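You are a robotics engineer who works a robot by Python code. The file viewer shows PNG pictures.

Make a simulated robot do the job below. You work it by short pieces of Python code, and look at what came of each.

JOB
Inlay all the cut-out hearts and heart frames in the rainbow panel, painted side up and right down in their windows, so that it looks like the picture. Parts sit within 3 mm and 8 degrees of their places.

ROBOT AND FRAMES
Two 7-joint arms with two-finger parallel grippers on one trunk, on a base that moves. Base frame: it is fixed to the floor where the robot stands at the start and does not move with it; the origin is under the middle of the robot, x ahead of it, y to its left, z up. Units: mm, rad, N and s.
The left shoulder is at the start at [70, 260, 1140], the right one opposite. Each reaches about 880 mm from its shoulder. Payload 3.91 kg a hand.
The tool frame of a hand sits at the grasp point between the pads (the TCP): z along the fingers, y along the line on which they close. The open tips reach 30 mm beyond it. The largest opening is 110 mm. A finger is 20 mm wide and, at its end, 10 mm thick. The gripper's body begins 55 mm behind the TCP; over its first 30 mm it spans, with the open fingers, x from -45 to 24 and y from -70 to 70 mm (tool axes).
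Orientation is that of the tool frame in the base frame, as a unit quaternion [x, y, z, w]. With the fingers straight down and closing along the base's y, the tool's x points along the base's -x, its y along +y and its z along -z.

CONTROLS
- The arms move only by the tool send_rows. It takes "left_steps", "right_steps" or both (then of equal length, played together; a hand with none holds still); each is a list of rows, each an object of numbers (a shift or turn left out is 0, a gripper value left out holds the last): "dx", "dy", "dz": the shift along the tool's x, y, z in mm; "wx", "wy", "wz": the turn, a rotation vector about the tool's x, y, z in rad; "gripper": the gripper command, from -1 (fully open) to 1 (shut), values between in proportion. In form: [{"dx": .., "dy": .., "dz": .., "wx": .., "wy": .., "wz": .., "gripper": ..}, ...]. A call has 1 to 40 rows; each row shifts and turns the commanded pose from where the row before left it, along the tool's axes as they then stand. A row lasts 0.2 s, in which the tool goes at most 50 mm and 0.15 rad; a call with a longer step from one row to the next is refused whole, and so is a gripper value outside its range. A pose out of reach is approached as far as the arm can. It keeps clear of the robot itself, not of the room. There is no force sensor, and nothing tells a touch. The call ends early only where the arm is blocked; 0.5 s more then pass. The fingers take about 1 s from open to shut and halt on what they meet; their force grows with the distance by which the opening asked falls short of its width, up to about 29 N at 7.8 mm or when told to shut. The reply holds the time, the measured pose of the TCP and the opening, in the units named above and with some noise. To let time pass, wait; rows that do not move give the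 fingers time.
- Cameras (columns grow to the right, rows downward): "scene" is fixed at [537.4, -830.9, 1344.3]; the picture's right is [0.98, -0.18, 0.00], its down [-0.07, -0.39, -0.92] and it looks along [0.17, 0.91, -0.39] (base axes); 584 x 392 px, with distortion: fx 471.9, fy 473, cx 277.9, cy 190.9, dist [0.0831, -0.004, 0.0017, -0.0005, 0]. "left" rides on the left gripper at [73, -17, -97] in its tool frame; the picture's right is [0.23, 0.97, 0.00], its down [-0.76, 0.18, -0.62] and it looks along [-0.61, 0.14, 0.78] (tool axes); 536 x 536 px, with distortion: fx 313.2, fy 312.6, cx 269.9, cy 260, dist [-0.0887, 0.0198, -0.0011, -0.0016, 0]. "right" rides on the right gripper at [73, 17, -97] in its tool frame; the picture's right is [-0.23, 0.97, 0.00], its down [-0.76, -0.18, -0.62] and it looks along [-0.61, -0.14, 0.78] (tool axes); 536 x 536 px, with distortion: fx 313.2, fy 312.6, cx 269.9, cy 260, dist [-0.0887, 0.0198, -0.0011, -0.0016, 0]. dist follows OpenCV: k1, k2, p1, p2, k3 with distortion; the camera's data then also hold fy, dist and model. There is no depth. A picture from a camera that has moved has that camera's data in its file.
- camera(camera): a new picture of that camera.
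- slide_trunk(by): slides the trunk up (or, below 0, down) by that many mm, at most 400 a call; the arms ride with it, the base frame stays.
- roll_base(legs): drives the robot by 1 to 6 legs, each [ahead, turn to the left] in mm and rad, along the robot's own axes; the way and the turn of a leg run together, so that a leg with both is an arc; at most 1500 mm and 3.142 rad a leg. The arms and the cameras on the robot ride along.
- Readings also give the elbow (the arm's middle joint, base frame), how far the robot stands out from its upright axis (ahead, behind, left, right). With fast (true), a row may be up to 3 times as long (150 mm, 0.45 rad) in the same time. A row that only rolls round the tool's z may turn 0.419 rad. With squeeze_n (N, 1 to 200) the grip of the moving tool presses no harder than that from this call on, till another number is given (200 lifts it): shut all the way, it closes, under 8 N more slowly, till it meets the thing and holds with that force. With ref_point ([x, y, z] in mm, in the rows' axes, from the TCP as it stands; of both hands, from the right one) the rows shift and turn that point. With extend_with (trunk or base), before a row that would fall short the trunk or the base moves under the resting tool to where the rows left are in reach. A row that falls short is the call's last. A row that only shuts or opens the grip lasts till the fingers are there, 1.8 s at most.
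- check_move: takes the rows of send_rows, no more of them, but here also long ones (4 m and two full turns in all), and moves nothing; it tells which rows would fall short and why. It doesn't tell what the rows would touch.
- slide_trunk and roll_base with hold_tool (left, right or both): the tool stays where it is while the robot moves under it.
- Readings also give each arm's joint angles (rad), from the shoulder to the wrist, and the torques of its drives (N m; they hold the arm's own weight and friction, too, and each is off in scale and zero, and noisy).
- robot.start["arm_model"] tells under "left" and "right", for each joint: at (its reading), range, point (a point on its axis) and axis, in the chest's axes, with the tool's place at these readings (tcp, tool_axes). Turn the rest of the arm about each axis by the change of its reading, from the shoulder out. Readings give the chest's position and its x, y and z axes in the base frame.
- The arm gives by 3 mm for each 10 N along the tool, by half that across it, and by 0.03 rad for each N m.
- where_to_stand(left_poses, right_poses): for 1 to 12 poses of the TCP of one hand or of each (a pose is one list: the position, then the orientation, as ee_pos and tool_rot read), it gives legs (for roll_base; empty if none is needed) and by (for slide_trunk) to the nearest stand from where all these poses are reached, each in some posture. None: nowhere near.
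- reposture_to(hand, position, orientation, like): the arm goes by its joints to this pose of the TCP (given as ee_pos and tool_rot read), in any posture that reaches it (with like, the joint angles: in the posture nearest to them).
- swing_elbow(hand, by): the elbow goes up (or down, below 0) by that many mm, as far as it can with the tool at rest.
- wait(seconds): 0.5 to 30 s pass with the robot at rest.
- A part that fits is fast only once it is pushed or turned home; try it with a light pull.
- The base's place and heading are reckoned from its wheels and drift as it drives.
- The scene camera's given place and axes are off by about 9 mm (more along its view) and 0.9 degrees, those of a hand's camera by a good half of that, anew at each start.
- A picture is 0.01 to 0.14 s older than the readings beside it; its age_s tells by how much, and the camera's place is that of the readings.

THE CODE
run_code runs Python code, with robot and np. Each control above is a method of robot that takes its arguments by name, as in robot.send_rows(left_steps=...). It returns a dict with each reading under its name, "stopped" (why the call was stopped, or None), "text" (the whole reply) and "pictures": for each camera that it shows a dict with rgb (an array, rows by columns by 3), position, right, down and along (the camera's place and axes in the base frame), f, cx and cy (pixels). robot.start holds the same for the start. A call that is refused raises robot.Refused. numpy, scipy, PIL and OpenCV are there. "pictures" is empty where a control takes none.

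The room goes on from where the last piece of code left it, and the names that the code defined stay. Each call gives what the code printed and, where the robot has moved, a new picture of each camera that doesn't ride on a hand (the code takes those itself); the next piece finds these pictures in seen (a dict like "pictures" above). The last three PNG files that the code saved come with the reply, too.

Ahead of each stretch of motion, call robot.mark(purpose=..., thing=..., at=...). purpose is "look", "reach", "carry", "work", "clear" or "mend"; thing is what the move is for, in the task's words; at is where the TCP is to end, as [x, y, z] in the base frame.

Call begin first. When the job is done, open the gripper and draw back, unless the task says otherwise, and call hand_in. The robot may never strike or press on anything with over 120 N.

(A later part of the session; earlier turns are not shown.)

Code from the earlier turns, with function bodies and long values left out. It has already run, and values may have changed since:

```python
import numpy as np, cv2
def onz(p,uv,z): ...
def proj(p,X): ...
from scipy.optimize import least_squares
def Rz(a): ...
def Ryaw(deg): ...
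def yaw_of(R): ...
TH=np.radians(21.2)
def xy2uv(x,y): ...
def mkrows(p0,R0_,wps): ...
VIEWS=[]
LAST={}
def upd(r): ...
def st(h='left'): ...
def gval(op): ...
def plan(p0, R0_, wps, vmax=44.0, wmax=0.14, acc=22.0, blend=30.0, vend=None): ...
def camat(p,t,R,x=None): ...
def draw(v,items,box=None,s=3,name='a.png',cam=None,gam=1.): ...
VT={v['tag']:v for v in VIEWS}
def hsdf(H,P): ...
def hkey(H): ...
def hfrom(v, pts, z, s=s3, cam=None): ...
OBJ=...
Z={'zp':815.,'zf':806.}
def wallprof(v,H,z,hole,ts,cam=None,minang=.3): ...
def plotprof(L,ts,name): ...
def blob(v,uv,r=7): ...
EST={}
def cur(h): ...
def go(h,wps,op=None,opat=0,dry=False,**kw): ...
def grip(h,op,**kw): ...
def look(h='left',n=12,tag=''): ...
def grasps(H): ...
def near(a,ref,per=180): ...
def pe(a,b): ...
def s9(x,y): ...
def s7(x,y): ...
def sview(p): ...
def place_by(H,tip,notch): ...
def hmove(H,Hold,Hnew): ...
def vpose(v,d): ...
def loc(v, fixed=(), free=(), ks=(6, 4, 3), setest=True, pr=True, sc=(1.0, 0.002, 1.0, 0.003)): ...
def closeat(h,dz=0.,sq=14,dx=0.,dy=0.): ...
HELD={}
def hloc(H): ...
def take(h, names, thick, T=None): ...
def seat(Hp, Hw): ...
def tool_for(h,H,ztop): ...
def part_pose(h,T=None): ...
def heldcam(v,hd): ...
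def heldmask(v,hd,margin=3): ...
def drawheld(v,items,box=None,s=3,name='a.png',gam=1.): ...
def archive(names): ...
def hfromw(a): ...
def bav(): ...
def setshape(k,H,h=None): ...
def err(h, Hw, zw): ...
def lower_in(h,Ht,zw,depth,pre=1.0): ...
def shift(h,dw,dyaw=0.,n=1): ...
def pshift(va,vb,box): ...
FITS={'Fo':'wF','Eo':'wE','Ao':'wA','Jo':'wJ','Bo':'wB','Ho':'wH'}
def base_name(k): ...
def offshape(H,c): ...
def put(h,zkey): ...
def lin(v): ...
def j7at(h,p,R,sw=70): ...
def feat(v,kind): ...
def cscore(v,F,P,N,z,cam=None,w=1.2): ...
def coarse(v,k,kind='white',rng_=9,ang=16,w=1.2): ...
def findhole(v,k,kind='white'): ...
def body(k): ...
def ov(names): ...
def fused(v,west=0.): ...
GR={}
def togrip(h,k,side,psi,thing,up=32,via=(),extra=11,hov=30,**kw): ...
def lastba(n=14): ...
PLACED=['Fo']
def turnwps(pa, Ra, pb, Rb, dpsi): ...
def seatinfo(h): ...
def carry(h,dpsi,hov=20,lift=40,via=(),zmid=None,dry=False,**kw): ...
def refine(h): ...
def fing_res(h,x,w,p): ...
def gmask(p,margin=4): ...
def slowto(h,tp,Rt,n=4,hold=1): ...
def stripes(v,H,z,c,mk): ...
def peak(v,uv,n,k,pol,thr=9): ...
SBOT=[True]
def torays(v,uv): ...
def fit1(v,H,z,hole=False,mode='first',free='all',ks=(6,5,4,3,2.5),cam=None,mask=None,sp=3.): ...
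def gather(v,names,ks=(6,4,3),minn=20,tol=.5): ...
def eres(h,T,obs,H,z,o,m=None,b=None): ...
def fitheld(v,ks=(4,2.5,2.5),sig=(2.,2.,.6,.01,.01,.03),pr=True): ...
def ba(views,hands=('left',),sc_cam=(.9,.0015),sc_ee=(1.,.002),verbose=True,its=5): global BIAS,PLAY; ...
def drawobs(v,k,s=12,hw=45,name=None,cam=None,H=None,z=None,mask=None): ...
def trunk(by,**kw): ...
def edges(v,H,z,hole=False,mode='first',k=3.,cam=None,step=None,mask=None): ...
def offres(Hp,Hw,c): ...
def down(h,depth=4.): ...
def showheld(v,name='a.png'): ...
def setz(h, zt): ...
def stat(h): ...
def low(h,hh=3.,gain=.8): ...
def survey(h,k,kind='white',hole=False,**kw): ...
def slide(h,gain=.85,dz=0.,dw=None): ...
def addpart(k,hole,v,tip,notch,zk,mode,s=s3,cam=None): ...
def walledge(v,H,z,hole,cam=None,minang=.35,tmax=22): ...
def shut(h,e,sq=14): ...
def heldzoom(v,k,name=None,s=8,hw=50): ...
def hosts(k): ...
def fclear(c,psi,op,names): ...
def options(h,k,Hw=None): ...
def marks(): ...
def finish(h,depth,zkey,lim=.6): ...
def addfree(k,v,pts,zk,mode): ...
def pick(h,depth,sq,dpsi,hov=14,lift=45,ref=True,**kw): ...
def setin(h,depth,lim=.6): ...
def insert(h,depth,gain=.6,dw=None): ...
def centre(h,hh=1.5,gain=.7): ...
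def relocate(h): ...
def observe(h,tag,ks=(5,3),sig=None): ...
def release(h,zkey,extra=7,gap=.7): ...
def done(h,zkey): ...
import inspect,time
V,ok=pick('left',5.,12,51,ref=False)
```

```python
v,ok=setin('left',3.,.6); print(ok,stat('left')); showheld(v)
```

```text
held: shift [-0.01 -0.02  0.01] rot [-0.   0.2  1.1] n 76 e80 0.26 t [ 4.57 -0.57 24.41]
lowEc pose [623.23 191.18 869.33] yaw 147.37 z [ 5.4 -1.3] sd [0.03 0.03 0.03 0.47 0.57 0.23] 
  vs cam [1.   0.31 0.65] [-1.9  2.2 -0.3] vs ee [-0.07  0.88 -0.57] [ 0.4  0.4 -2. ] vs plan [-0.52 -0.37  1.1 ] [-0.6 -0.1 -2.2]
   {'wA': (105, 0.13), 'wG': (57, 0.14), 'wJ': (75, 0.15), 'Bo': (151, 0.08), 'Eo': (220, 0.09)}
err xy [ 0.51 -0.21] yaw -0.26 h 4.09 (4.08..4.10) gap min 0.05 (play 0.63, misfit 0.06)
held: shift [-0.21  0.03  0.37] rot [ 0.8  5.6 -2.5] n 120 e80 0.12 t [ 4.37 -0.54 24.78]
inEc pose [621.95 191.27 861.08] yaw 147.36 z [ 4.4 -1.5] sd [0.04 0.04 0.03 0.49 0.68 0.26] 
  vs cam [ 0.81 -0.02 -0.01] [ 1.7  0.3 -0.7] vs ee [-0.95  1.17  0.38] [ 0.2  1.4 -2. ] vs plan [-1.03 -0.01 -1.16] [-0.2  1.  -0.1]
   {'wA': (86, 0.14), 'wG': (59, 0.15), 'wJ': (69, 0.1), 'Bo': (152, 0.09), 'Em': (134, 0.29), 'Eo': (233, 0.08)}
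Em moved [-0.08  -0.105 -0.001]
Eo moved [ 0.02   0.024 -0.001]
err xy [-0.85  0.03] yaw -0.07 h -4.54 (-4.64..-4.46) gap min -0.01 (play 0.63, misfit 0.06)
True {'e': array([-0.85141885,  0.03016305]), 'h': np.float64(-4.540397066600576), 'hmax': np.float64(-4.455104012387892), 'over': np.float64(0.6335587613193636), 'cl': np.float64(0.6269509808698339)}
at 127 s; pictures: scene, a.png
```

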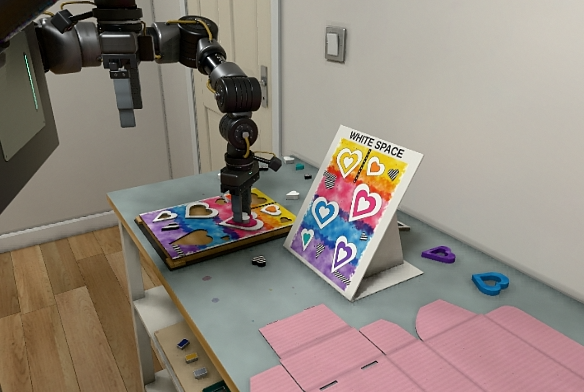

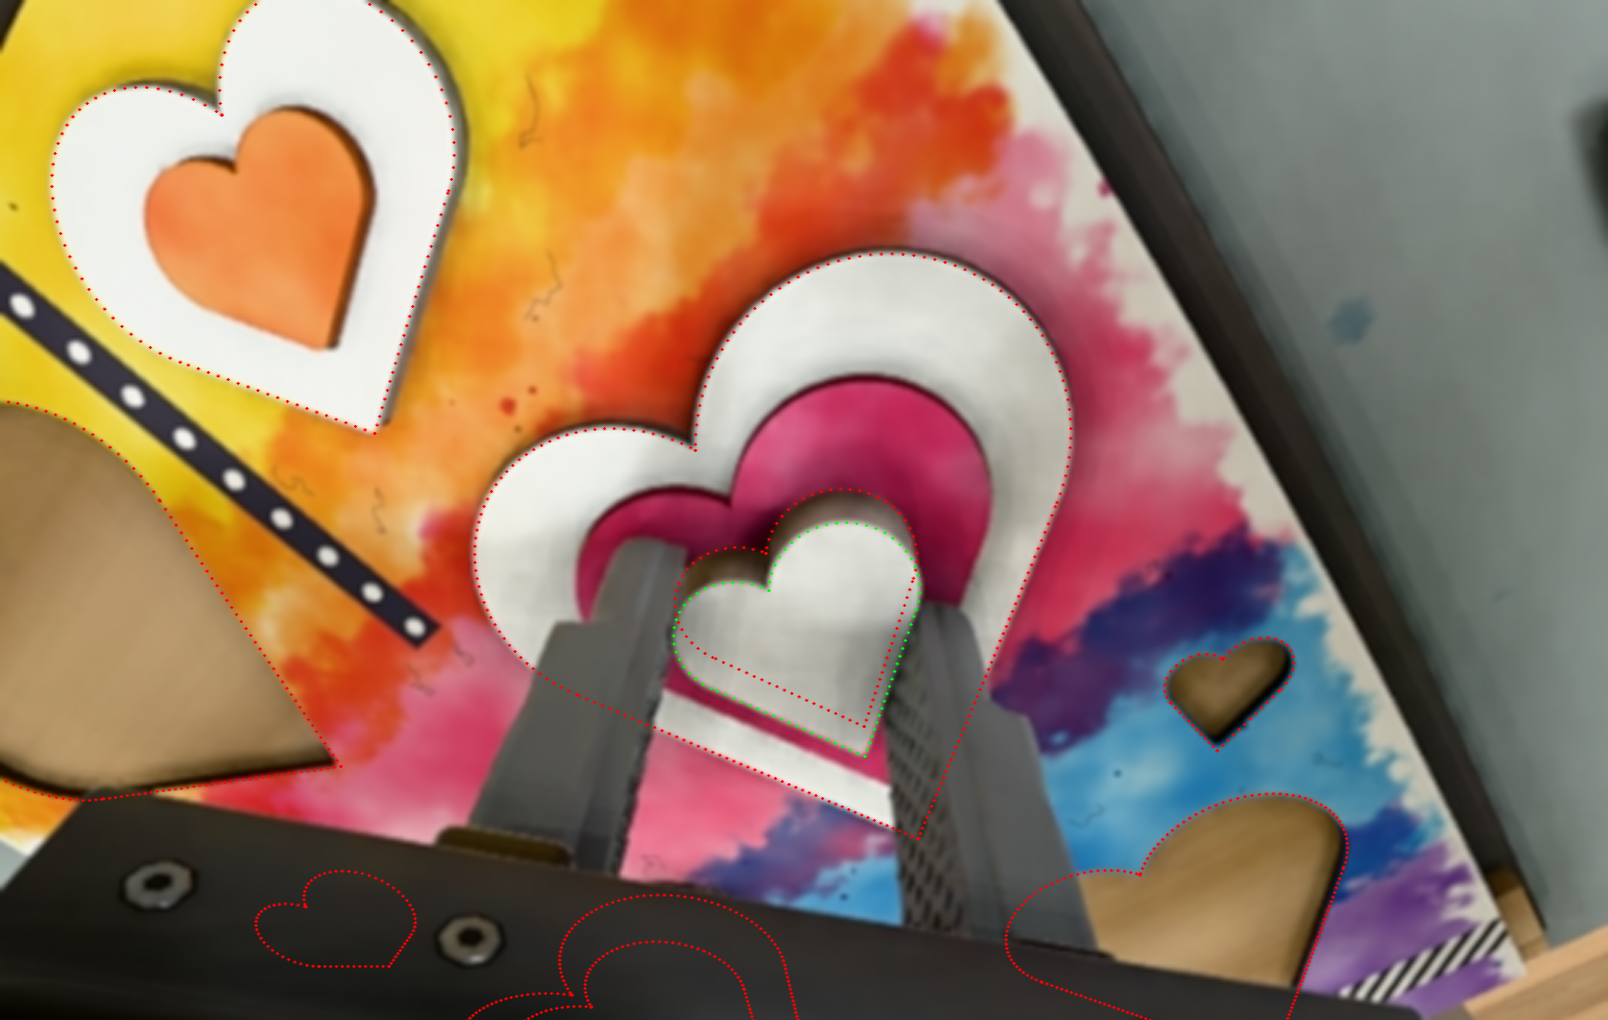

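```python
v=release('left','zcp'); showheld(v)
```

```text
left t 128.3 pos [622.4 190.  857.3] yaw 147.5 z-axis [ 0.006 -0.002 -1.   ] open 42.4 q [1.588, 0.424, -1.976, 1.749, -1.173, -0.058, -0.833] elbow [543.2, 393.6, 1218.6] chest [120.4, -0.4, 1221.8]
held: shift [-0.28  0.12  1.69] rot [ 3.8 -8.7  2.4] n 181 e80 0.10 t [ 4.07 -0.41 29.45]
relEc pose [622.45 190.55 857.8 ] yaw 147.37 z [ 5.1 -1.6] sd [0.04 0.04 0.03 0.5  0.67 0.26] 
  vs cam [-0.27 -0.81 -0.58] [ 0.1  0.3 -0.1] vs ee [0.05 0.55 0.5 ] [ 0.1  0.7 -1.9] vs plan [ 0.5  -0.72  0.18] [-0.2 -0.7  0.1]
   {'wA': (75, 0.14), 'wG': (59, 0.14), 'wJ': (64, 0.09), 'Bo': (156, 0.07), 'Em': (138, 0.2), 'Eo': (233, 0.08)}
Em moved [-0.038 -0.513 -0.   ]
Eo moved [-0.031 -0.101 -0.001]
err xy [-0.7   0.01] yaw -0.18 h -12.48 (-12.67..-12.31) gap min 0.12 (play 0.63, misfit 0.06)
top over expected -1.51
at 128 s; pictures: scene, a.png
```

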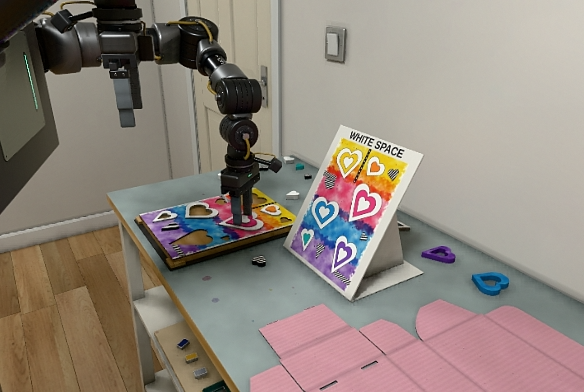

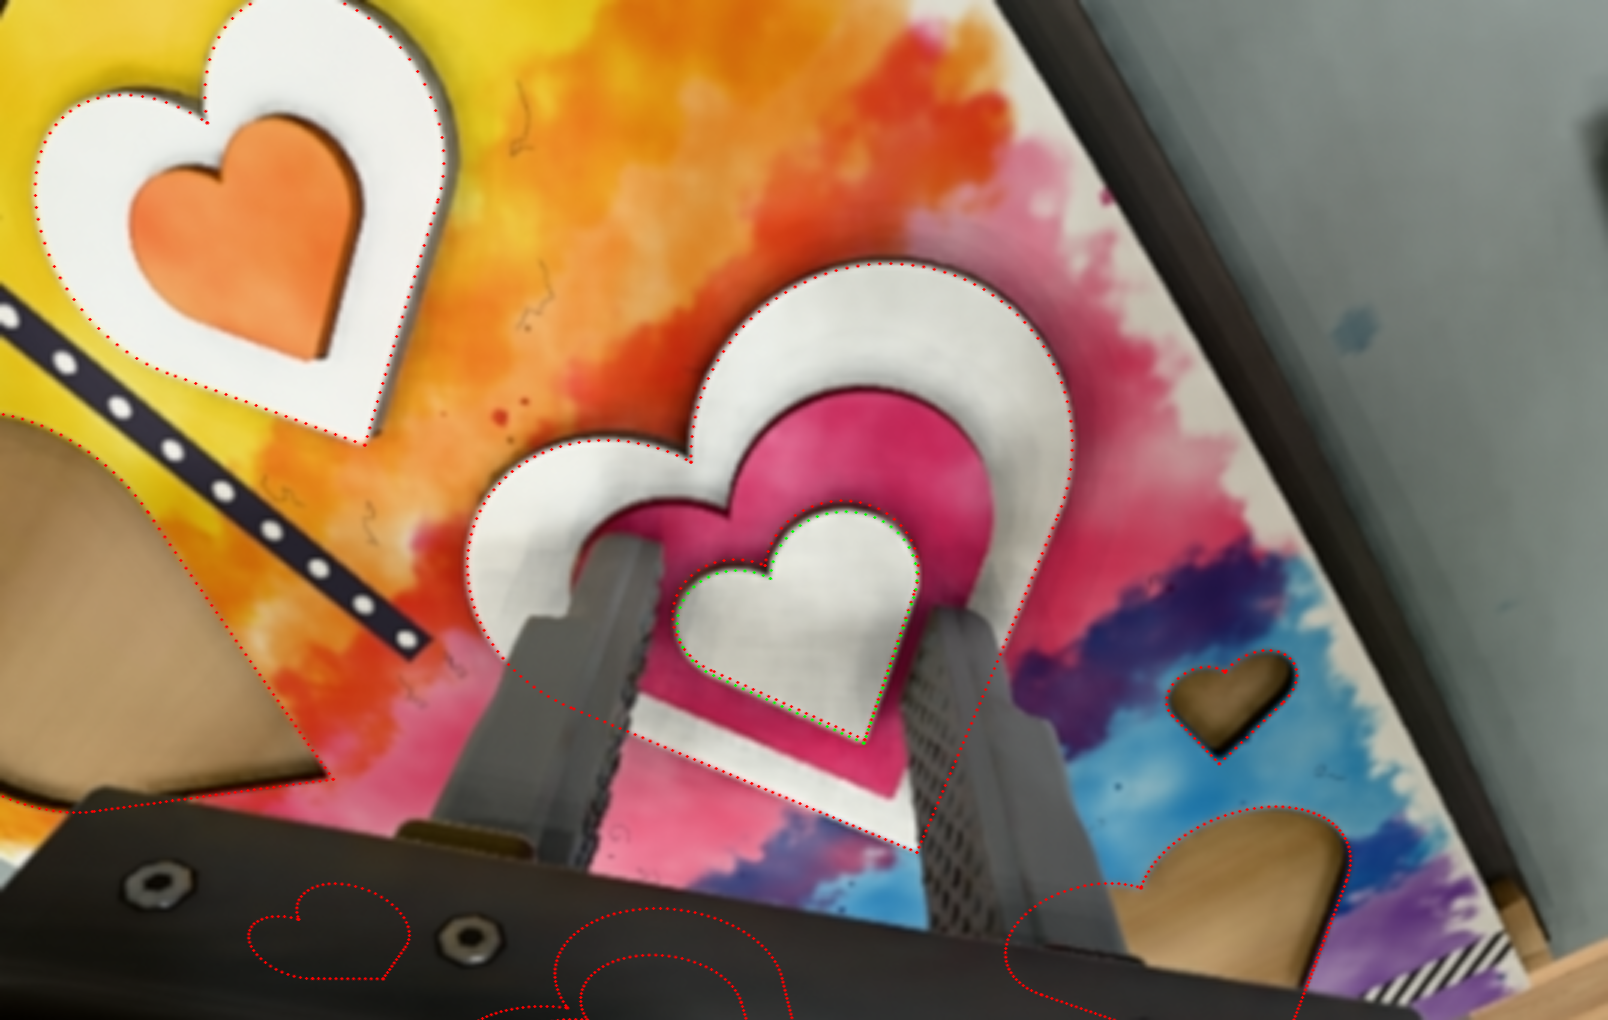

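```python
done('left','zcp'); print(PLACED); print(OBJ['Cs'],FITS['Cs'],OBJ['wC']['H'].round(2)); options('left','Cs')
```

```text
['Fo', 'Ho', 'Is', 'Bo', 'Bm', 'Eo', 'Em', 'Ec']
{'H': array([639.68552298,  27.27691568,  -2.14645147,   9.08996957,   7.45438195,   7.11205015,  22.08079408,  -1.17479583]), 'z': 'zs', 'hole': False, 'mode': 'stripe'} wC [729.62 185.51   0.77   9.76   8.12   7.11  23.15  -1.26]
 side 0 width 26.9 foot 12/22 at [640.  32.] psi 100 -> -93  j7 -0.83 -> -1.56 -> 0.91 [(15.8, 'Bo'), (29.9, 'Eo')]
 side 0 width 26.9 foot 12/22 at [640.  32.] psi -80 -> 87  j7 -0.83 -> 1.58 -> -2.23 [(15.8, 'Bo'), (29.9, 'Eo')]
 side 1 width 28.3 foot 14/22 at [644.  28.] psi -157 -> 10  j7 -0.83 -> 0.21 -> 2.71 [(-3.8, 'Bo'), (11.4, 'Bm')]
 side 1 width 28.3 foot 14/22 at [644.  28.] psi 23 -> -170  j7 -0.83 -> -2.93 -> -0.43 [(-3.8, 'Bo'), (11.4, 'Bm')]
at 128 s; pictures: none, as the robot has not moved
```

```python
BSF=np.array([[690+145*t,v_,800+261*t] for t in np.linspace(0,1,40) for v_ in np.linspace(-412,-176,36)]+[[835+38*t,v_,1061-261*t] for t in np.linspace(0,1,40) for v_ in np.linspace(-380,-208,26)])
def touv(P):
    P=np.atleast_2d(P); return np.c_[np.array([xy2uv(q[:2]) for q in P]).reshape(len(P),2),P[:,2]]
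def hclr(h,p,R,op=60):
    sy=-1 if h=='left' else 1
    S=[((73,17*sy,-97),30),((45,10*sy,-110),30)]+[((0,0,-z_),55) for z_ in(120,160,200,240,280)]+[((-10,y_,-70),35) for y_ in(-40,0,40)]+[((0,s_*(op/2+8),z_),13) for s_ in(-1,1) for z_ in(20,0,-20,-40)]
    C=touv(np.array([p+R@np.array(c,float) for c,r in S])); r=np.array([r for c,r in S])
    ds=(np.linalg.norm(C[:,None]-BSF[None],axis=2).min(1)-r).min(); dw=(1040-C[:,0]-r).min()
    return ds,dw
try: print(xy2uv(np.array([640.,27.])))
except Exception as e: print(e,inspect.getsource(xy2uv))
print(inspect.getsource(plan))
print(hclr('left',*cur('left')))
```

```text
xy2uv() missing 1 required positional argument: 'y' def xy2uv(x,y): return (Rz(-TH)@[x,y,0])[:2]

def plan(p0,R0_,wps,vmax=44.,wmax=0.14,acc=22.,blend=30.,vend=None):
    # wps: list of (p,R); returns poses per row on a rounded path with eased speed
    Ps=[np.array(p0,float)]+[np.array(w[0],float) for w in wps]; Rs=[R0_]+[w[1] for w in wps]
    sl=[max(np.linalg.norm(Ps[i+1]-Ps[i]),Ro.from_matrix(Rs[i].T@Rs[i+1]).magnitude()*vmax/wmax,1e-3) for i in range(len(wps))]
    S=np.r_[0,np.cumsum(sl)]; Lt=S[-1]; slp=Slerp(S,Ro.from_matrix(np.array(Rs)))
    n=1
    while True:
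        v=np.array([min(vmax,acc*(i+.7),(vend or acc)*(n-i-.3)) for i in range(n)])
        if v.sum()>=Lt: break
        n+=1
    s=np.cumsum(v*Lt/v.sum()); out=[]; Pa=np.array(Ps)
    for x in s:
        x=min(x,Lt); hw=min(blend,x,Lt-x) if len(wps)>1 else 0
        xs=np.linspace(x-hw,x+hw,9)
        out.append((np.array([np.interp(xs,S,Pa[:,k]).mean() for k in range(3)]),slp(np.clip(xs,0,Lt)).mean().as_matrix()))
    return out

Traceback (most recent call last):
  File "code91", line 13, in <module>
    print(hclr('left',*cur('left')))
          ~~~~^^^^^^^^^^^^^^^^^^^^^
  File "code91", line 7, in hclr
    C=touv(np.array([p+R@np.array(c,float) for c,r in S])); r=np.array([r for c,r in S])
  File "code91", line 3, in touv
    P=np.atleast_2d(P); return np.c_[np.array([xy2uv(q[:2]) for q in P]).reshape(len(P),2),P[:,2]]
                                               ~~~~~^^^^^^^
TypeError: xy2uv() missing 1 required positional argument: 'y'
at 128 s; pictures: none, as the robot has not moved
```

```python
def touv(P): return np.atleast_2d(P)@Rz(-TH).T
def go(h,wps,op=None,opat=0,dry=False,minclr=12,**kw):
    p0,R0_=cur(h); send={k:kw.pop(k) for k in list(kw) if k in('squeeze_n','extend_with')}
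    pl=plan(p0,R0_,wps,**kw); rows=mkrows(p0,R0_,pl)
    c=np.array([hclr(h,p,R,max(op or 0,LAST[h+'_opening'])) for p,R in pl]).min(0)
    if c.min()<60 or dry: print('clearance stand %.0f wall %.0f'%tuple(c))
    if op is not None: rows[min(opat,len(rows)-1)]['gripper']=gval(op)
    t=robot.check_move(**{h+'_steps':rows[:40]})['text']
    if dry: print(len(rows),t); return 'every row' in t and c.min()>=minclr
    if c.min()<minclr: raise Exception('too close')
    if 'every row' not in t and 'extend_with' not in send: raise Exception(t)
    for i in range(0,len(rows),40):
        r=upd(robot.send_rows(**{h+'_steps':rows[i:i+40]},**send))
        if r['stopped'] or 'short' in r['text']: EST.pop(h,None); raise Exception(r['text'])
    EST[h]=(np.array(wps[-1][0],float),wps[-1][1])
    return r
print(hclr('left',*cur('left')), hclr('left',np.array([640,32,880.]),Ryaw(100)))
v=togrip('left','Cs',0,100,'striped heart',up=26,hov=28)
draw(v,ov(body('Cs')+marks()))
```

```text
(np.float64(71.04756837695838), np.float64(304.3643092038328)) (np.float64(55.011823609645575), np.float64(355.56023125327783))
clearance stand 56 wall 305
left t 130.6 pos [641.6  32.6 867.5] yaw 100.4 z-axis [-0.002  0.007 -1.   ] open 38.4 q [1.62, -0.003, -2.021, 1.44, -1.134, 0.108, -1.508] elbow [563.6, 231.9, 1230.2] chest [119.4, 0.1, 1225.5]
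at 131 s; pictures: scene, a.png
```

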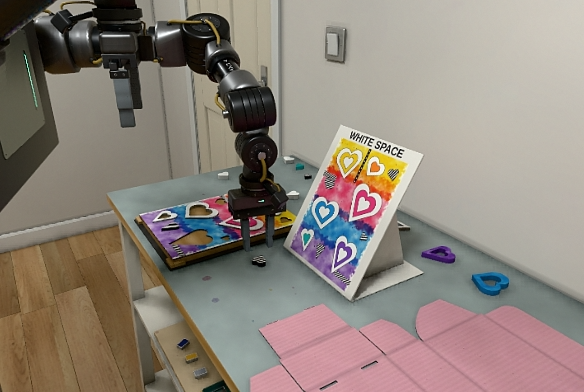

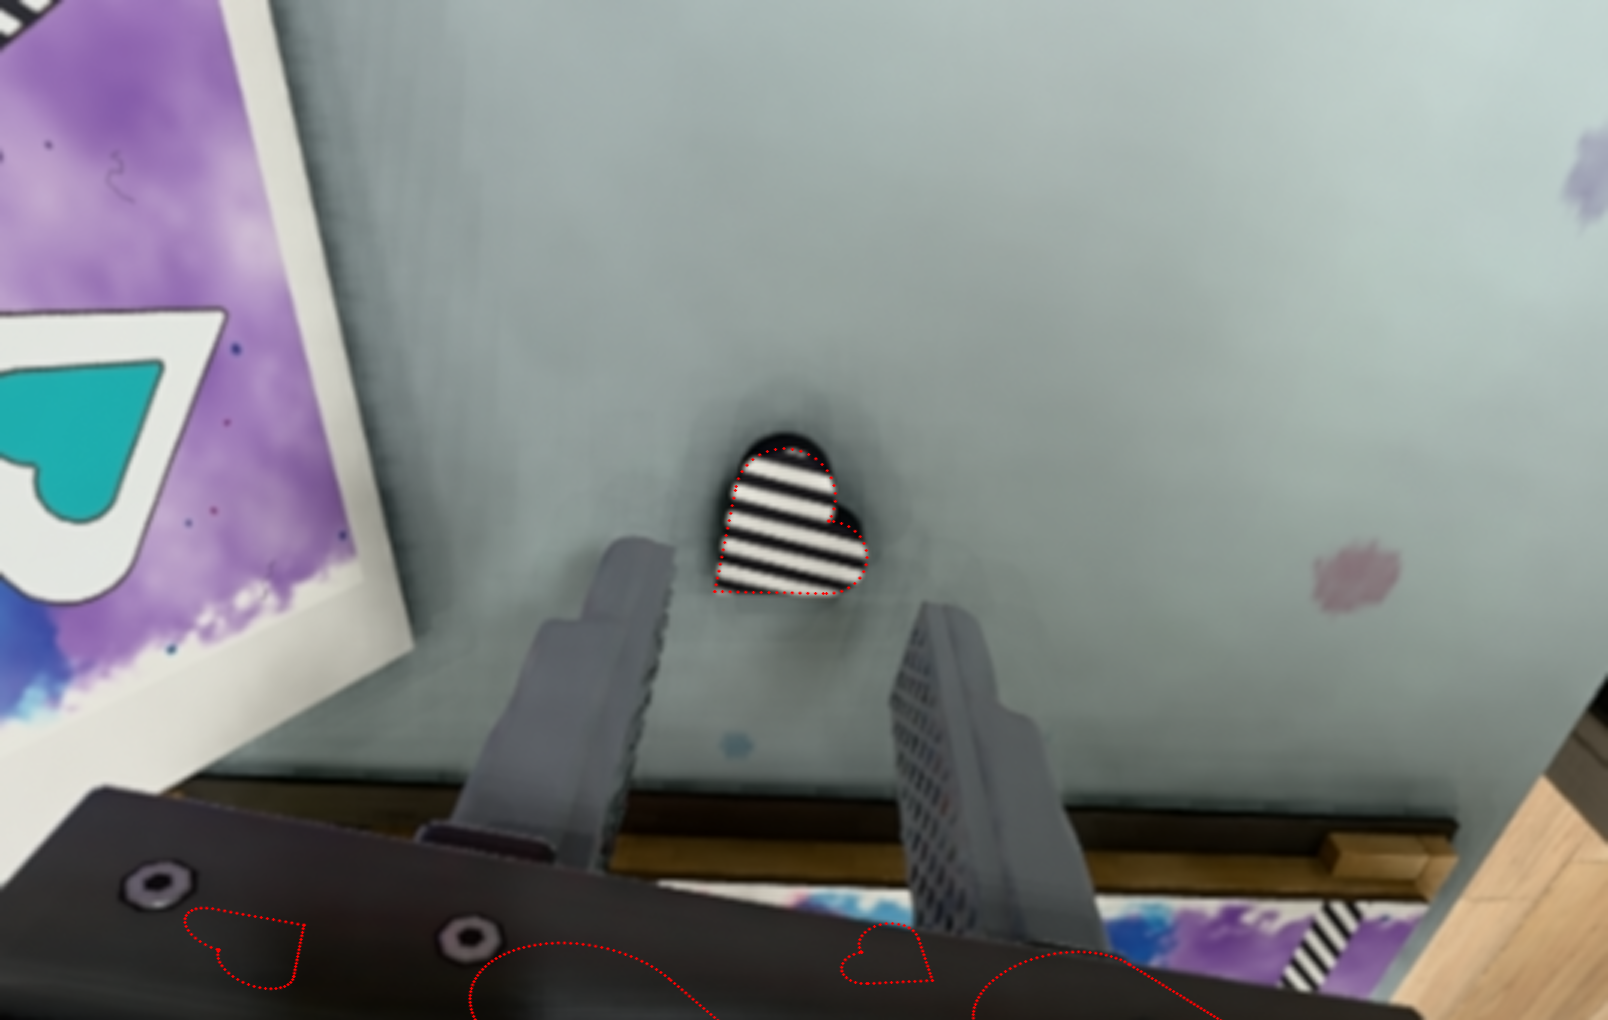

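```python
print(SBOT); survey('left','Cs'); drawobs(VIEWS[-1],'Cs',name='a.png')
```

```text
[True]
Cs fit [639.62  27.79  -2.13   9.11   7.27   7.24  22.4   -1.34] 0.2 54 | expected [ 9.09  7.45  7.11 22.08 -1.17]
BA cost 1305.8 bias [ 0.09  0.16  0.04 -0.15] play 0.671 {'zc': 813.81, 'zf': 807.87, 'zm': 810.93, 'zmp': 826.81, 'zo': 823.82, 'zp': 819.8, 'zs': 809.95} [array([ 2.  ,  3.25, -9.86,  2.98, -1.02, -8.05])]
['Cs'] [639.77  27.77  -2.13   9.08   7.43   7.12  22.11  -1.19] dx [ 0.91 -0.13 -0.11]
at 131 s; pictures: a.png
```

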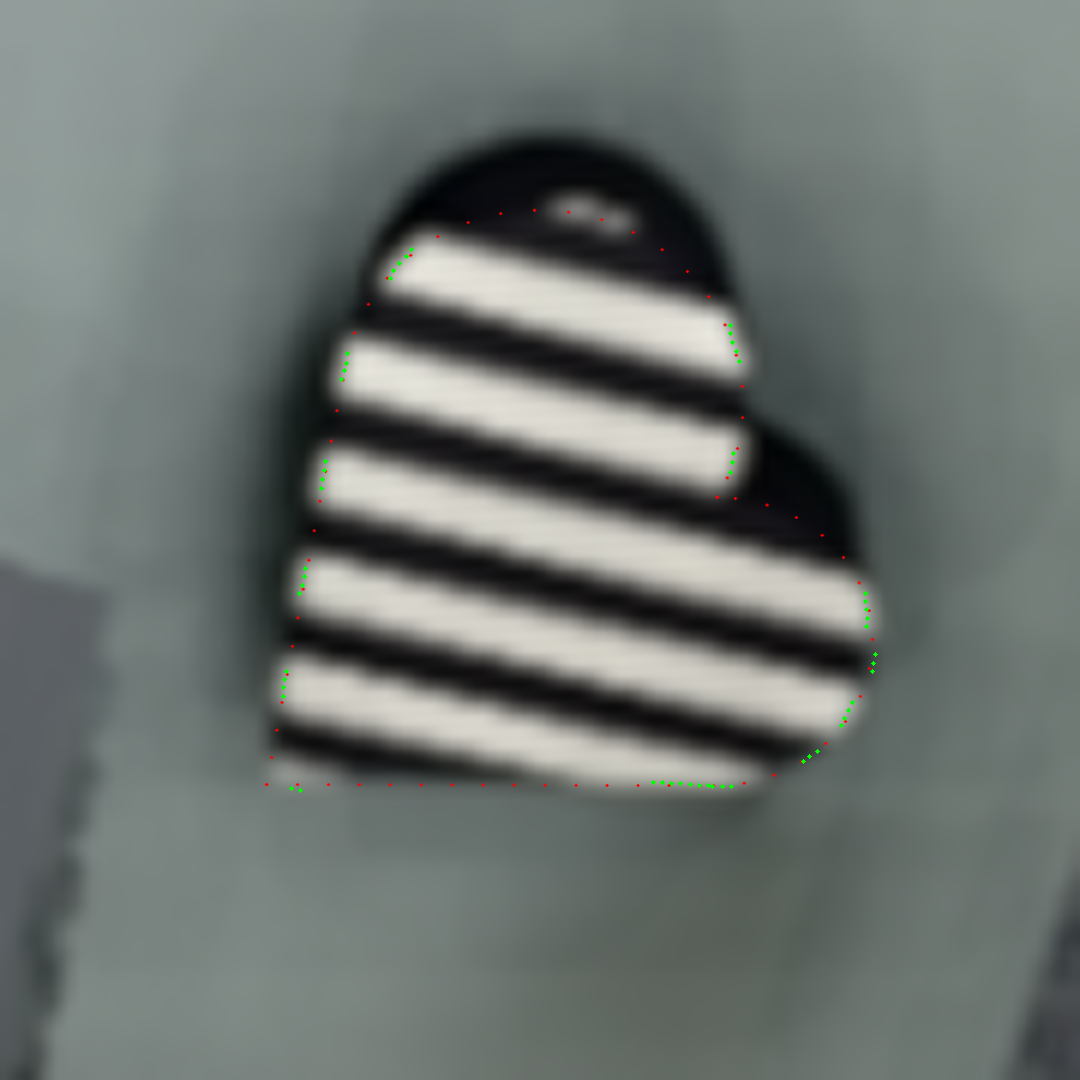

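```python
h='left'
v,e,ok=down(h,4.8); print(ok)
if ok:
    v=shut(h,e,12); print(LAST['left_opening'],GR[h]['w'])
    SBOT[0]=False
    via=[(np.array([655,160,895.]),Ryaw(170))]
    carry(h,97,hov=14,lift=45,via=via,dry=True)
    heldzoom(v,'Cs','a.png')
```

```text
clearance stand 44 wall 355
left t 132.1 pos [639.5  31.  835.8] yaw 101.0 z-axis [ 0.005 -0.004 -1.   ] open 38.4 q [1.56, -0.009, -2.047, 1.405, -1.093, 0.061, -1.522] elbow [566.2, 230.4, 1206.0] chest [119.3, -0.1, 1225.5]
atCs pose [639.06  31.78 835.97] yaw 101.00 z [ 3.5 -4.1] sd [0.71 0.71 0.36 1.66 1.66 1.66] 
  vs cam [ 0.44 -0.78  0.13] [-0.  -0.6  0.2] vs ee [-0.44  0.78  0.17] [-0.2  1.2 -0.5] vs plan [-0.58 -0.92  0.82] [-4.1 -3.5 -0.5]
   {'Cs': (48, 0.14)}
grasp in tool [ 0.02 -0.27 26.02] yaw -0.5
True
left t 133.3 pos [640.   31.  835.4] yaw 101.0 z-axis [ 0.005 -0.004 -1.   ] open 26.5 q [1.559, -0.009, -2.049, 1.401, -1.093, 0.063, -1.524] elbow [566.2, 230.4, 1206.0] chest [119.2, -0.1, 1225.5]
held: shift [-0.12  0.02 -0.01] rot [ 0.   0.1 11.3] n 27 e80 0.21 t [ 4.76  0.61 26.02]
width 26.89
gripCs pose [639.52  31.76 835.11] yaw 101.08 z [ 5.  -4.5] sd [0.71 0.71 0.71 1.66 1.66 1.66] 
  vs cam [ 0.48 -0.76  0.29] [ 0.3  0.2 -0.3] vs ee [-0.48  0.76 -0.29] [-0.7 -0.4  0.7] vs plan [ 0.45 -0.02 -0.86] [-0.4 -1.6  1.3]
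   {}
top in tool by landmarks 25.18 (0 points)
26.5 26.88950508362589
clearance stand 17 wall 227
24 every row is in reach
at 133 s; pictures: scene, a.png
```

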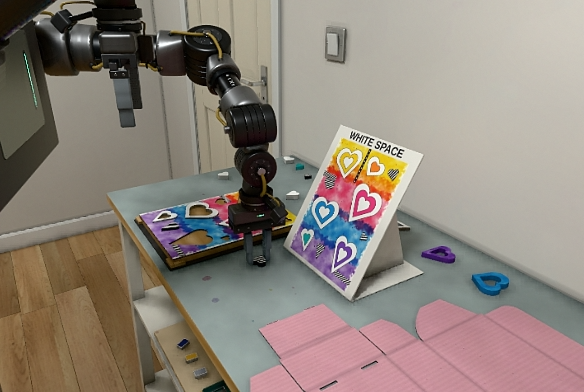

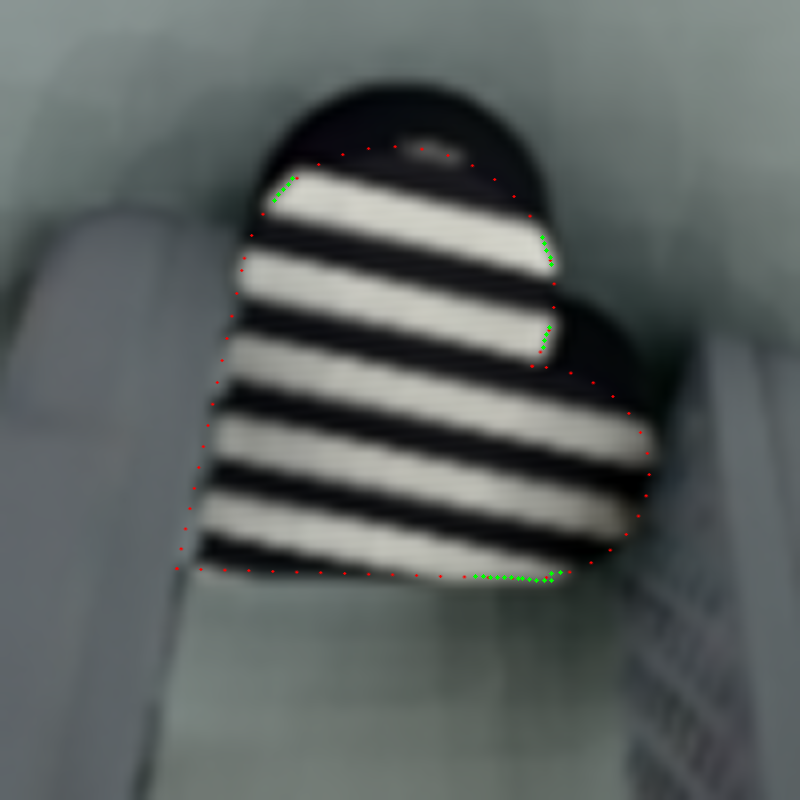

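```python
hd=HELD[h]; g=grasps(hd['H']['Cs'])[0]; print(g, np.degrees(np.arctan2(*(hd['R']@Rz(np.radians(g[1]))[:,0])[1::-1])))
for via in ([(np.array([655,175,895.]),Ryaw(160))],[(np.array([660,180,895.]),Ryaw(150))],[(np.array([650,190,895.]),Ryaw(170))]):
    carry(h,107,hov=14,lift=45,via=via,dry=True)
```

```text
(array([-4.11414458, -2.73295615]), np.float64(133.19333710643627), np.float64(26.88950508362589), np.float64(12.06069090702096), np.float64(21.800721605108777)) -88.89877645589621
clearance stand 18 wall 227
24 every row is in reach
clearance stand 18 wall 227
24 every row is in reach
clearance stand 20 wall 227
24 every row is in reach
at 133 s; pictures: scene
```

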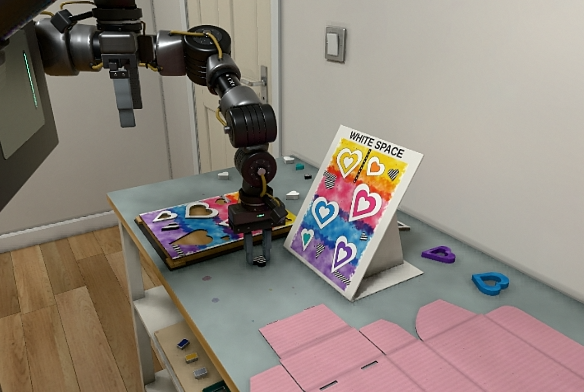

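```python
k,w,Hw,zw=seatinfo(h); Ht=seat(hd['H'][k],Hw)[0]; tp,Rt=tool_for(h,Ht,zw+hd['thick']+14); print(tp,yaw_of(Rt),touv(tp),hclr(h,tp,Rt,34),hclr(h,tp-[0,0,18],Rt,34))
p0,R0_=cur(h); via=[(np.array([655,175,895.]),Ryaw(165))]
wps=[(p0+[0,0,45],R0_)]+via+turnwps(*via[0],tp+[0,0,16],Rt,100)+[(tp,Rt)]
for p,R in plan(p0,R0_,wps,blend=18,vend=8): print(p.round(),round(yaw_of(R)),np.round(hclr(h,p,R,27)))
```

```text
[728.97575637 180.50534475 869.58865852] -91.49445173334841 [[744.91661586 -95.32611534 869.58865852]] (np.float64(21.533570884902048), np.float64(226.99750752221587)) (np.float64(23.573701744002996), np.float64(226.99750752221587))
[640.  32. 850.] 101 [ 55. 356.]
[640.  35. 878.] 103 [ 67. 355.]
[642.  52. 882.] 110 [ 62. 348.]
[644.  70. 884.] 118 [ 57. 341.]
[646.  88. 886.] 126 [ 57. 336.]
[647. 105. 888.] 134 [ 62. 325.]
[649. 123. 890.] 142 [ 51. 309.]
[651. 141. 891.] 150 [ 43. 293.]
[653. 158. 893.] 158 [ 45. 279.]
[656. 173. 895.] 165 [ 56. 267.]
[661. 175. 894.] 173 [ 60. 258.]
[667. 176. 894.] -179 [ 65. 251.]
[672. 176. 893.] -171 [ 72. 245.]
[678. 177. 892.] -163 [ 67. 240.]
[683. 177. 891.] -155 [ 57. 237.]
[689. 178. 891.] -147 [ 48. 235.]
[695. 178. 890.] -139 [ 39. 235.]
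[700. 178. 889.] -132 [ 31. 235.]
[706. 179. 889.] -124 [ 25. 237.]
[712. 179. 888.] -116 [ 21. 240.]
[717. 180. 887.] -108 [ 18. 243.]
[722. 180. 886.] -101 [ 18. 238.]
[726. 180. 886.] -96 [ 19. 232.]
[728. 180. 882.] -93 [ 20. 228.]
[729. 181. 875.] -91 [ 21. 227.]
[729. 181. 870.] -91 [ 22. 227.]
at 133 s; pictures: none, as the robot has not moved
```

```python
v,Ht=carry(h,100,hov=14,lift=45,via=via); showheld(v); print(stat(h))
```

```text
clearance stand 18 wall 227
left t 138.9 pos [728.  178.7 870.5] yaw -91.8 z-axis [-0.006  0.003 -1.   ] open 26.0 q [1.56, 0.25, -1.932, 1.182, -1.234, 0.129, 0.92] elbow [560.6, 325.7, 1211.0] chest [119.4, -0.0, 1225.5]
held: shift [-0.25 -0.1  -0.  ] rot [-0.  -0.1  5.4] n 20 e80 1.30 t [ 4.62  0.48 25.81]
overCs pose [728.22 180.13 870.11] yaw -91.81 z [-4.7  3.4] sd [0.05 0.06 0.11 0.91 0.96 0.36] 
  vs cam [-0.57  0.01 -0.87] [-0.1  0.2 -1.4] vs ee [ 0.22  1.43 -0.39] [ 0.5 -0.9 -0.4] vs plan [-0.76 -0.38  0.52] [-1.3  2.3 -5.5]
   {'wC': (35, 0.16), 'wG': (31, 0.19), 'Bo': (135, 0.1), 'Eo': (203, 0.11)}
err xy [-0.92 -0.68] yaw -0.62 h 14.52 (14.49..14.57) gap min -0.40 (play 0.68, misfit 0.02)
{'e': array([-0.92381093, -0.68095753]), 'h': np.float64(14.517952785181478), 'hmax': np.float64(14.571246894760975), 'over': np.float64(1.0586823580748361), 'cl': np.float64(0.6762795239700905)}
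at 139 s; pictures: scene, a.png
```

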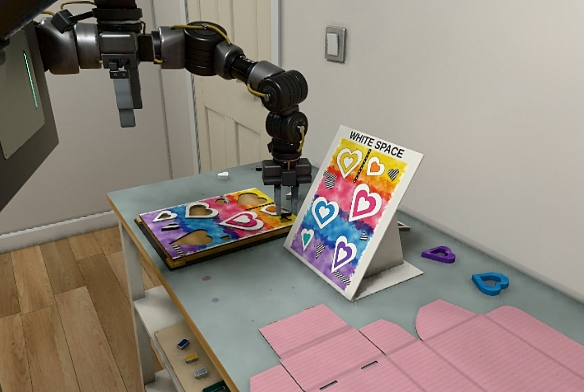

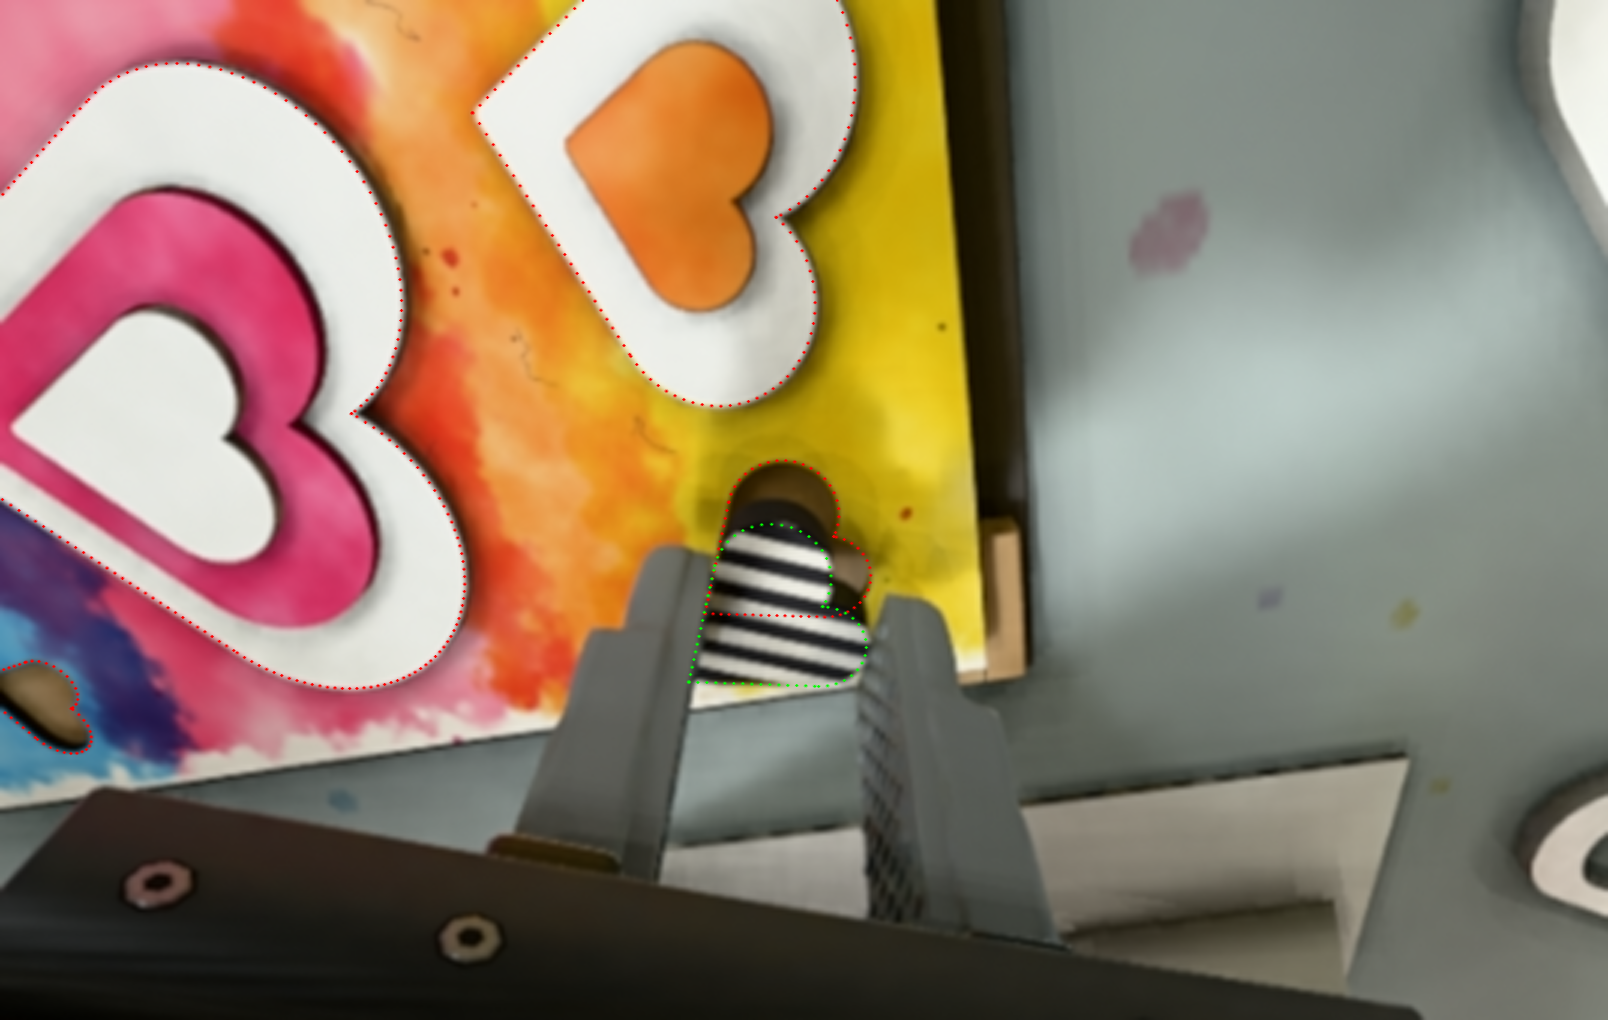

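```python
def gtool(h):
    hd=HELD[h]; G=GR[h]; g=grasps(hd['H'][G['k']])[G['side']]
    return (hd['t']+hd['R']@np.r_[g[0],0]).round(2), near(np.degrees(np.arctan2(*(hd['R']@Rz(np.radians(g[1]))[:,0])[1::-1])),90,180)-90
print(gtool(h)); heldzoom(v,'Cs','a.png',s=10)
```

```text
(array([-0.23, -0.46, 25.79]), np.float64(1.4086809457909908))
at 139 s; pictures: a.png
```

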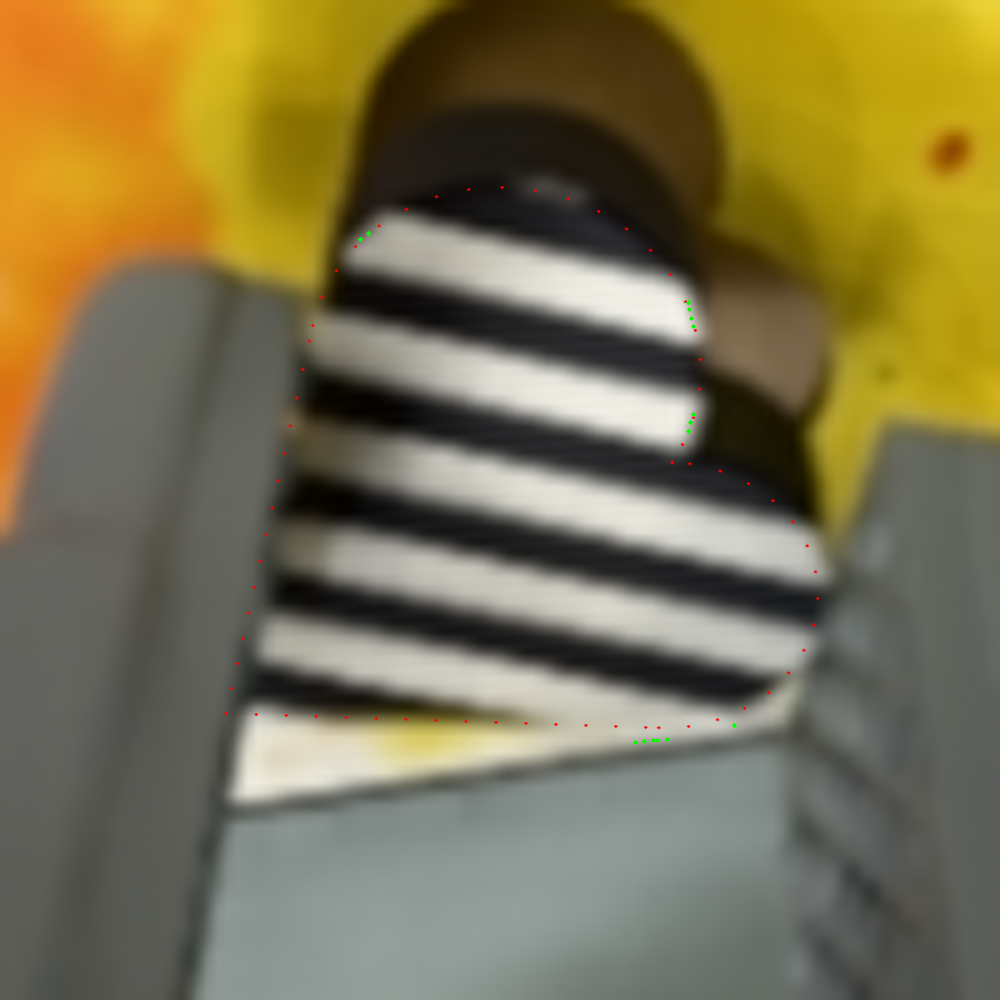

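```python
STR={}
def setstr(k,v,key=None):
    o=OBJ[key or k]; H=o['H']; a,per,ph=stripes(v,H,Z[o['z']],v['cam'],gmask(v)); 
    STR[k]=(a-H[2],per,ph)
    # refine on stripe edges
    P,uv,pol=stredges(v,hloc(H),STR[k],None,gmask(v),world=(H,Z[o['z']]))
    f=lambda x:(P@[np.cos(x[0]),np.sin(x[0])]-((np.pi/2*pol-x[2])/(2*np.pi)+np.round((P@[np.cos(STR[k][0]),np.sin(STR[k][0])])/per-(np.pi/2*pol-ph)/(2*np.pi)))*x[1]+x[3]*pol)
    o_=least_squares(f,np.r_[STR[k],0],loss='soft_l1',f_scale=.1); STR[k]=tuple(o_.x[:3]); print(k,'stripes',o_.x.round(3),len(P),np.std(o_.fun).round(3))
def stredges(v,H,S,c,mk,world=None,kk=2.):
    a,per,ph=S; kv=np.array([np.cos(a),np.sin(a)]); sd=np.array([-kv[1],kv[0]]); Q=[];pol=[];cs=[]
    for j in range(-12,13):
        for s_ in(1,-1):
            cj=((np.pi/2*s_-ph)/(2*np.pi)+j)*per
            for t in np.arange(-40,40,.8): Q.append(kv*cj+sd*t); pol.append(s_)
    Q=np.array(Q);pol=np.array(pol); ok=hsdf(H,Q)<-1.5; Q=Q[ok];pol=pol[ok]
    if world is None: tw=lambda Q:np.c_[Q,np.zeros(len(Q))]; bk=lambda P:P[:,:2]; z=0.
    else:
        Hw,z=world; c=v['cam']; M=Rz(Hw[2])[:2,:2]; tw=lambda Q:np.c_[Q@M.T+Hw[:2],np.full(len(Q),z)]; bk=lambda P:(P[:,:2]-Hw[:2])@M
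    uv=proj(c,tw(Q)); ok=(uv>4).all(1)&(uv<531).all(1); ok[ok]=mk[uv[ok,1].round().astype(int),uv[ok,0].round().astype(int)]==0
    Q=Q[ok];pol=pol[ok];uv=uv[ok]; dn=proj(c,tw(Q+.1*kv))-uv; dn/=np.linalg.norm(dn,axis=1)[:,None]
    u,g=peak(v,uv,dn,kk,-pol.astype(float),9)
    return bk(onz(c,u[g],z)),u[g],pol[g]
print([k for k in OBJ if k.startswith('Cs')], HELD[h]['H']['Cs'])
```

```text
['Cs', 'Cs@16'] [ 0.          0.          0.          9.08102438  7.43398409  7.11509624 22.10939657 -1.18617173]
at 139 s; pictures: none, as the robot has not moved
```

```python
setstr('Cs',VT['atCs'],'Cs@16'); s1=STR['Cs']; setstr('Cs',VT['hovCs'],'Cs@16'); s2=STR['Cs']; STR['Cs']=s1
def fitheld(v,ks=(4,2.5,2.5),sig=(2.,2.,.6,.01,.01,.03),pr=True):
    h=v['hand']; hd=HELD[h]; gm=gmask(v,3); t0,R0_=hd['t'].copy(),hd['R'].copy(); x=np.zeros(6); n0=hd['names'][0]
    pose=lambda x:(t0+x[:3],cv2.Rodrigues(x[3:].copy())[0]@R0_)
    for k_ in ks:
        c=heldcam(v,hd); ob={}; so=None
        for k in hd['names']:
            uv,sc,w,dz=edges(v,hd['H'][k],0.,OBJ[k]['hole'],OBJ[k]['mode'],k_,cam=c,mask=gm,step=.7)
            if len(uv)>5: ob[k]=(torays(v,uv),sc,w,dz)
        if n0 in STR:
            a,per,ph=STR[n0]; kv=np.array([np.cos(a),np.sin(a)]); P,su,pol=stredges(v,hd['H'][n0],STR[n0],c,gm)
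            c0=(np.pi/2*pol-ph)/(2*np.pi); so=(c0+np.round(P@kv/per-c0))*per
        def f(x,raw=False):
            t,R=pose(x); e=np.concatenate([np.zeros(0)]+[eres(h,(-R.T@t,R.T),ob[k],hd['H'][k],0.,OBJ[k]) for k in ob]); es=np.zeros(0)
            if so is not None:
                es=onz(camat(v,-R.T@t,R.T),su,0.)[:,:2]@kv-so; es=(es-pol*(es[pol>0].mean()-es[pol<0].mean())/2)*2
            if raw: return np.r_[e,es]
            e=np.r_[e,es*.6]/.5; return np.r_[x/sig,e/(1+(e/(.7 if k_<3 else 2))**2)**.4]
        x=least_squares(f,x,x_scale='jac').x; hd['t'],hd['R']=pose(x)
    v['mask']=gmask(v)|heldmask(v,hd); v['held']=dict(hd)
    e=f(x,True)
    if pr: print('held: shift',x[:3].round(2),'rot',(x[3:]*1e3).round(1),'n',len(e),'e80 %.2f'%np.percentile(abs(e),80),'t',hd['t'].round(2))
fitheld(VT['gripCs'],sig=(1,1,.3,.002,.002,.05),ks=(2.5,2.5)); print(gtool(h))
fitheld(v,sig=(1,1,.08,.002,.002,.05),ks=(2.5,2.5)); print(gtool(h)); err(h,OBJ['wC']['H'],Z['zp']); print(stat(h)); heldzoom(v,'Cs','a.png',s=10)
```

```text
Cs stripes [ 3.871  5.41  -1.428  0.149] 189 0.05
Cs stripes [ 3.873  5.396 -2.406  0.148] 181 0.053
held: shift [ 0.33  0.29 -0.12] rot [  0.   -0.4 -41.1] n 193 e80 0.16 t [ 4.95  0.77 25.69]
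(array([ 0.07,  0.03, 25.67]), np.float64(-0.947901780560656))
held: shift [ 0.01 -0.1  -0.  ] rot [ 0.  -0.2 -0.5] n 194 e80 0.17 t [ 4.96  0.67 25.69]
(array([ 0.08, -0.07, 25.66]), np.float64(-0.9762886775402251))
err xy [-0.72 -0.35] yaw 1.77 h 14.64 (14.61..14.70) gap min -0.16 (play 0.68, misfit 0.02)
{'e': array([-0.72246456, -0.35205512]), 'h': np.float64(14.639308182197396), 'hmax': np.float64(14.697478337598909), 'over': np.float64(0.8412183336409376), 'cl': np.float64(0.6762795239700905)}
at 139 s; pictures: a.png
```

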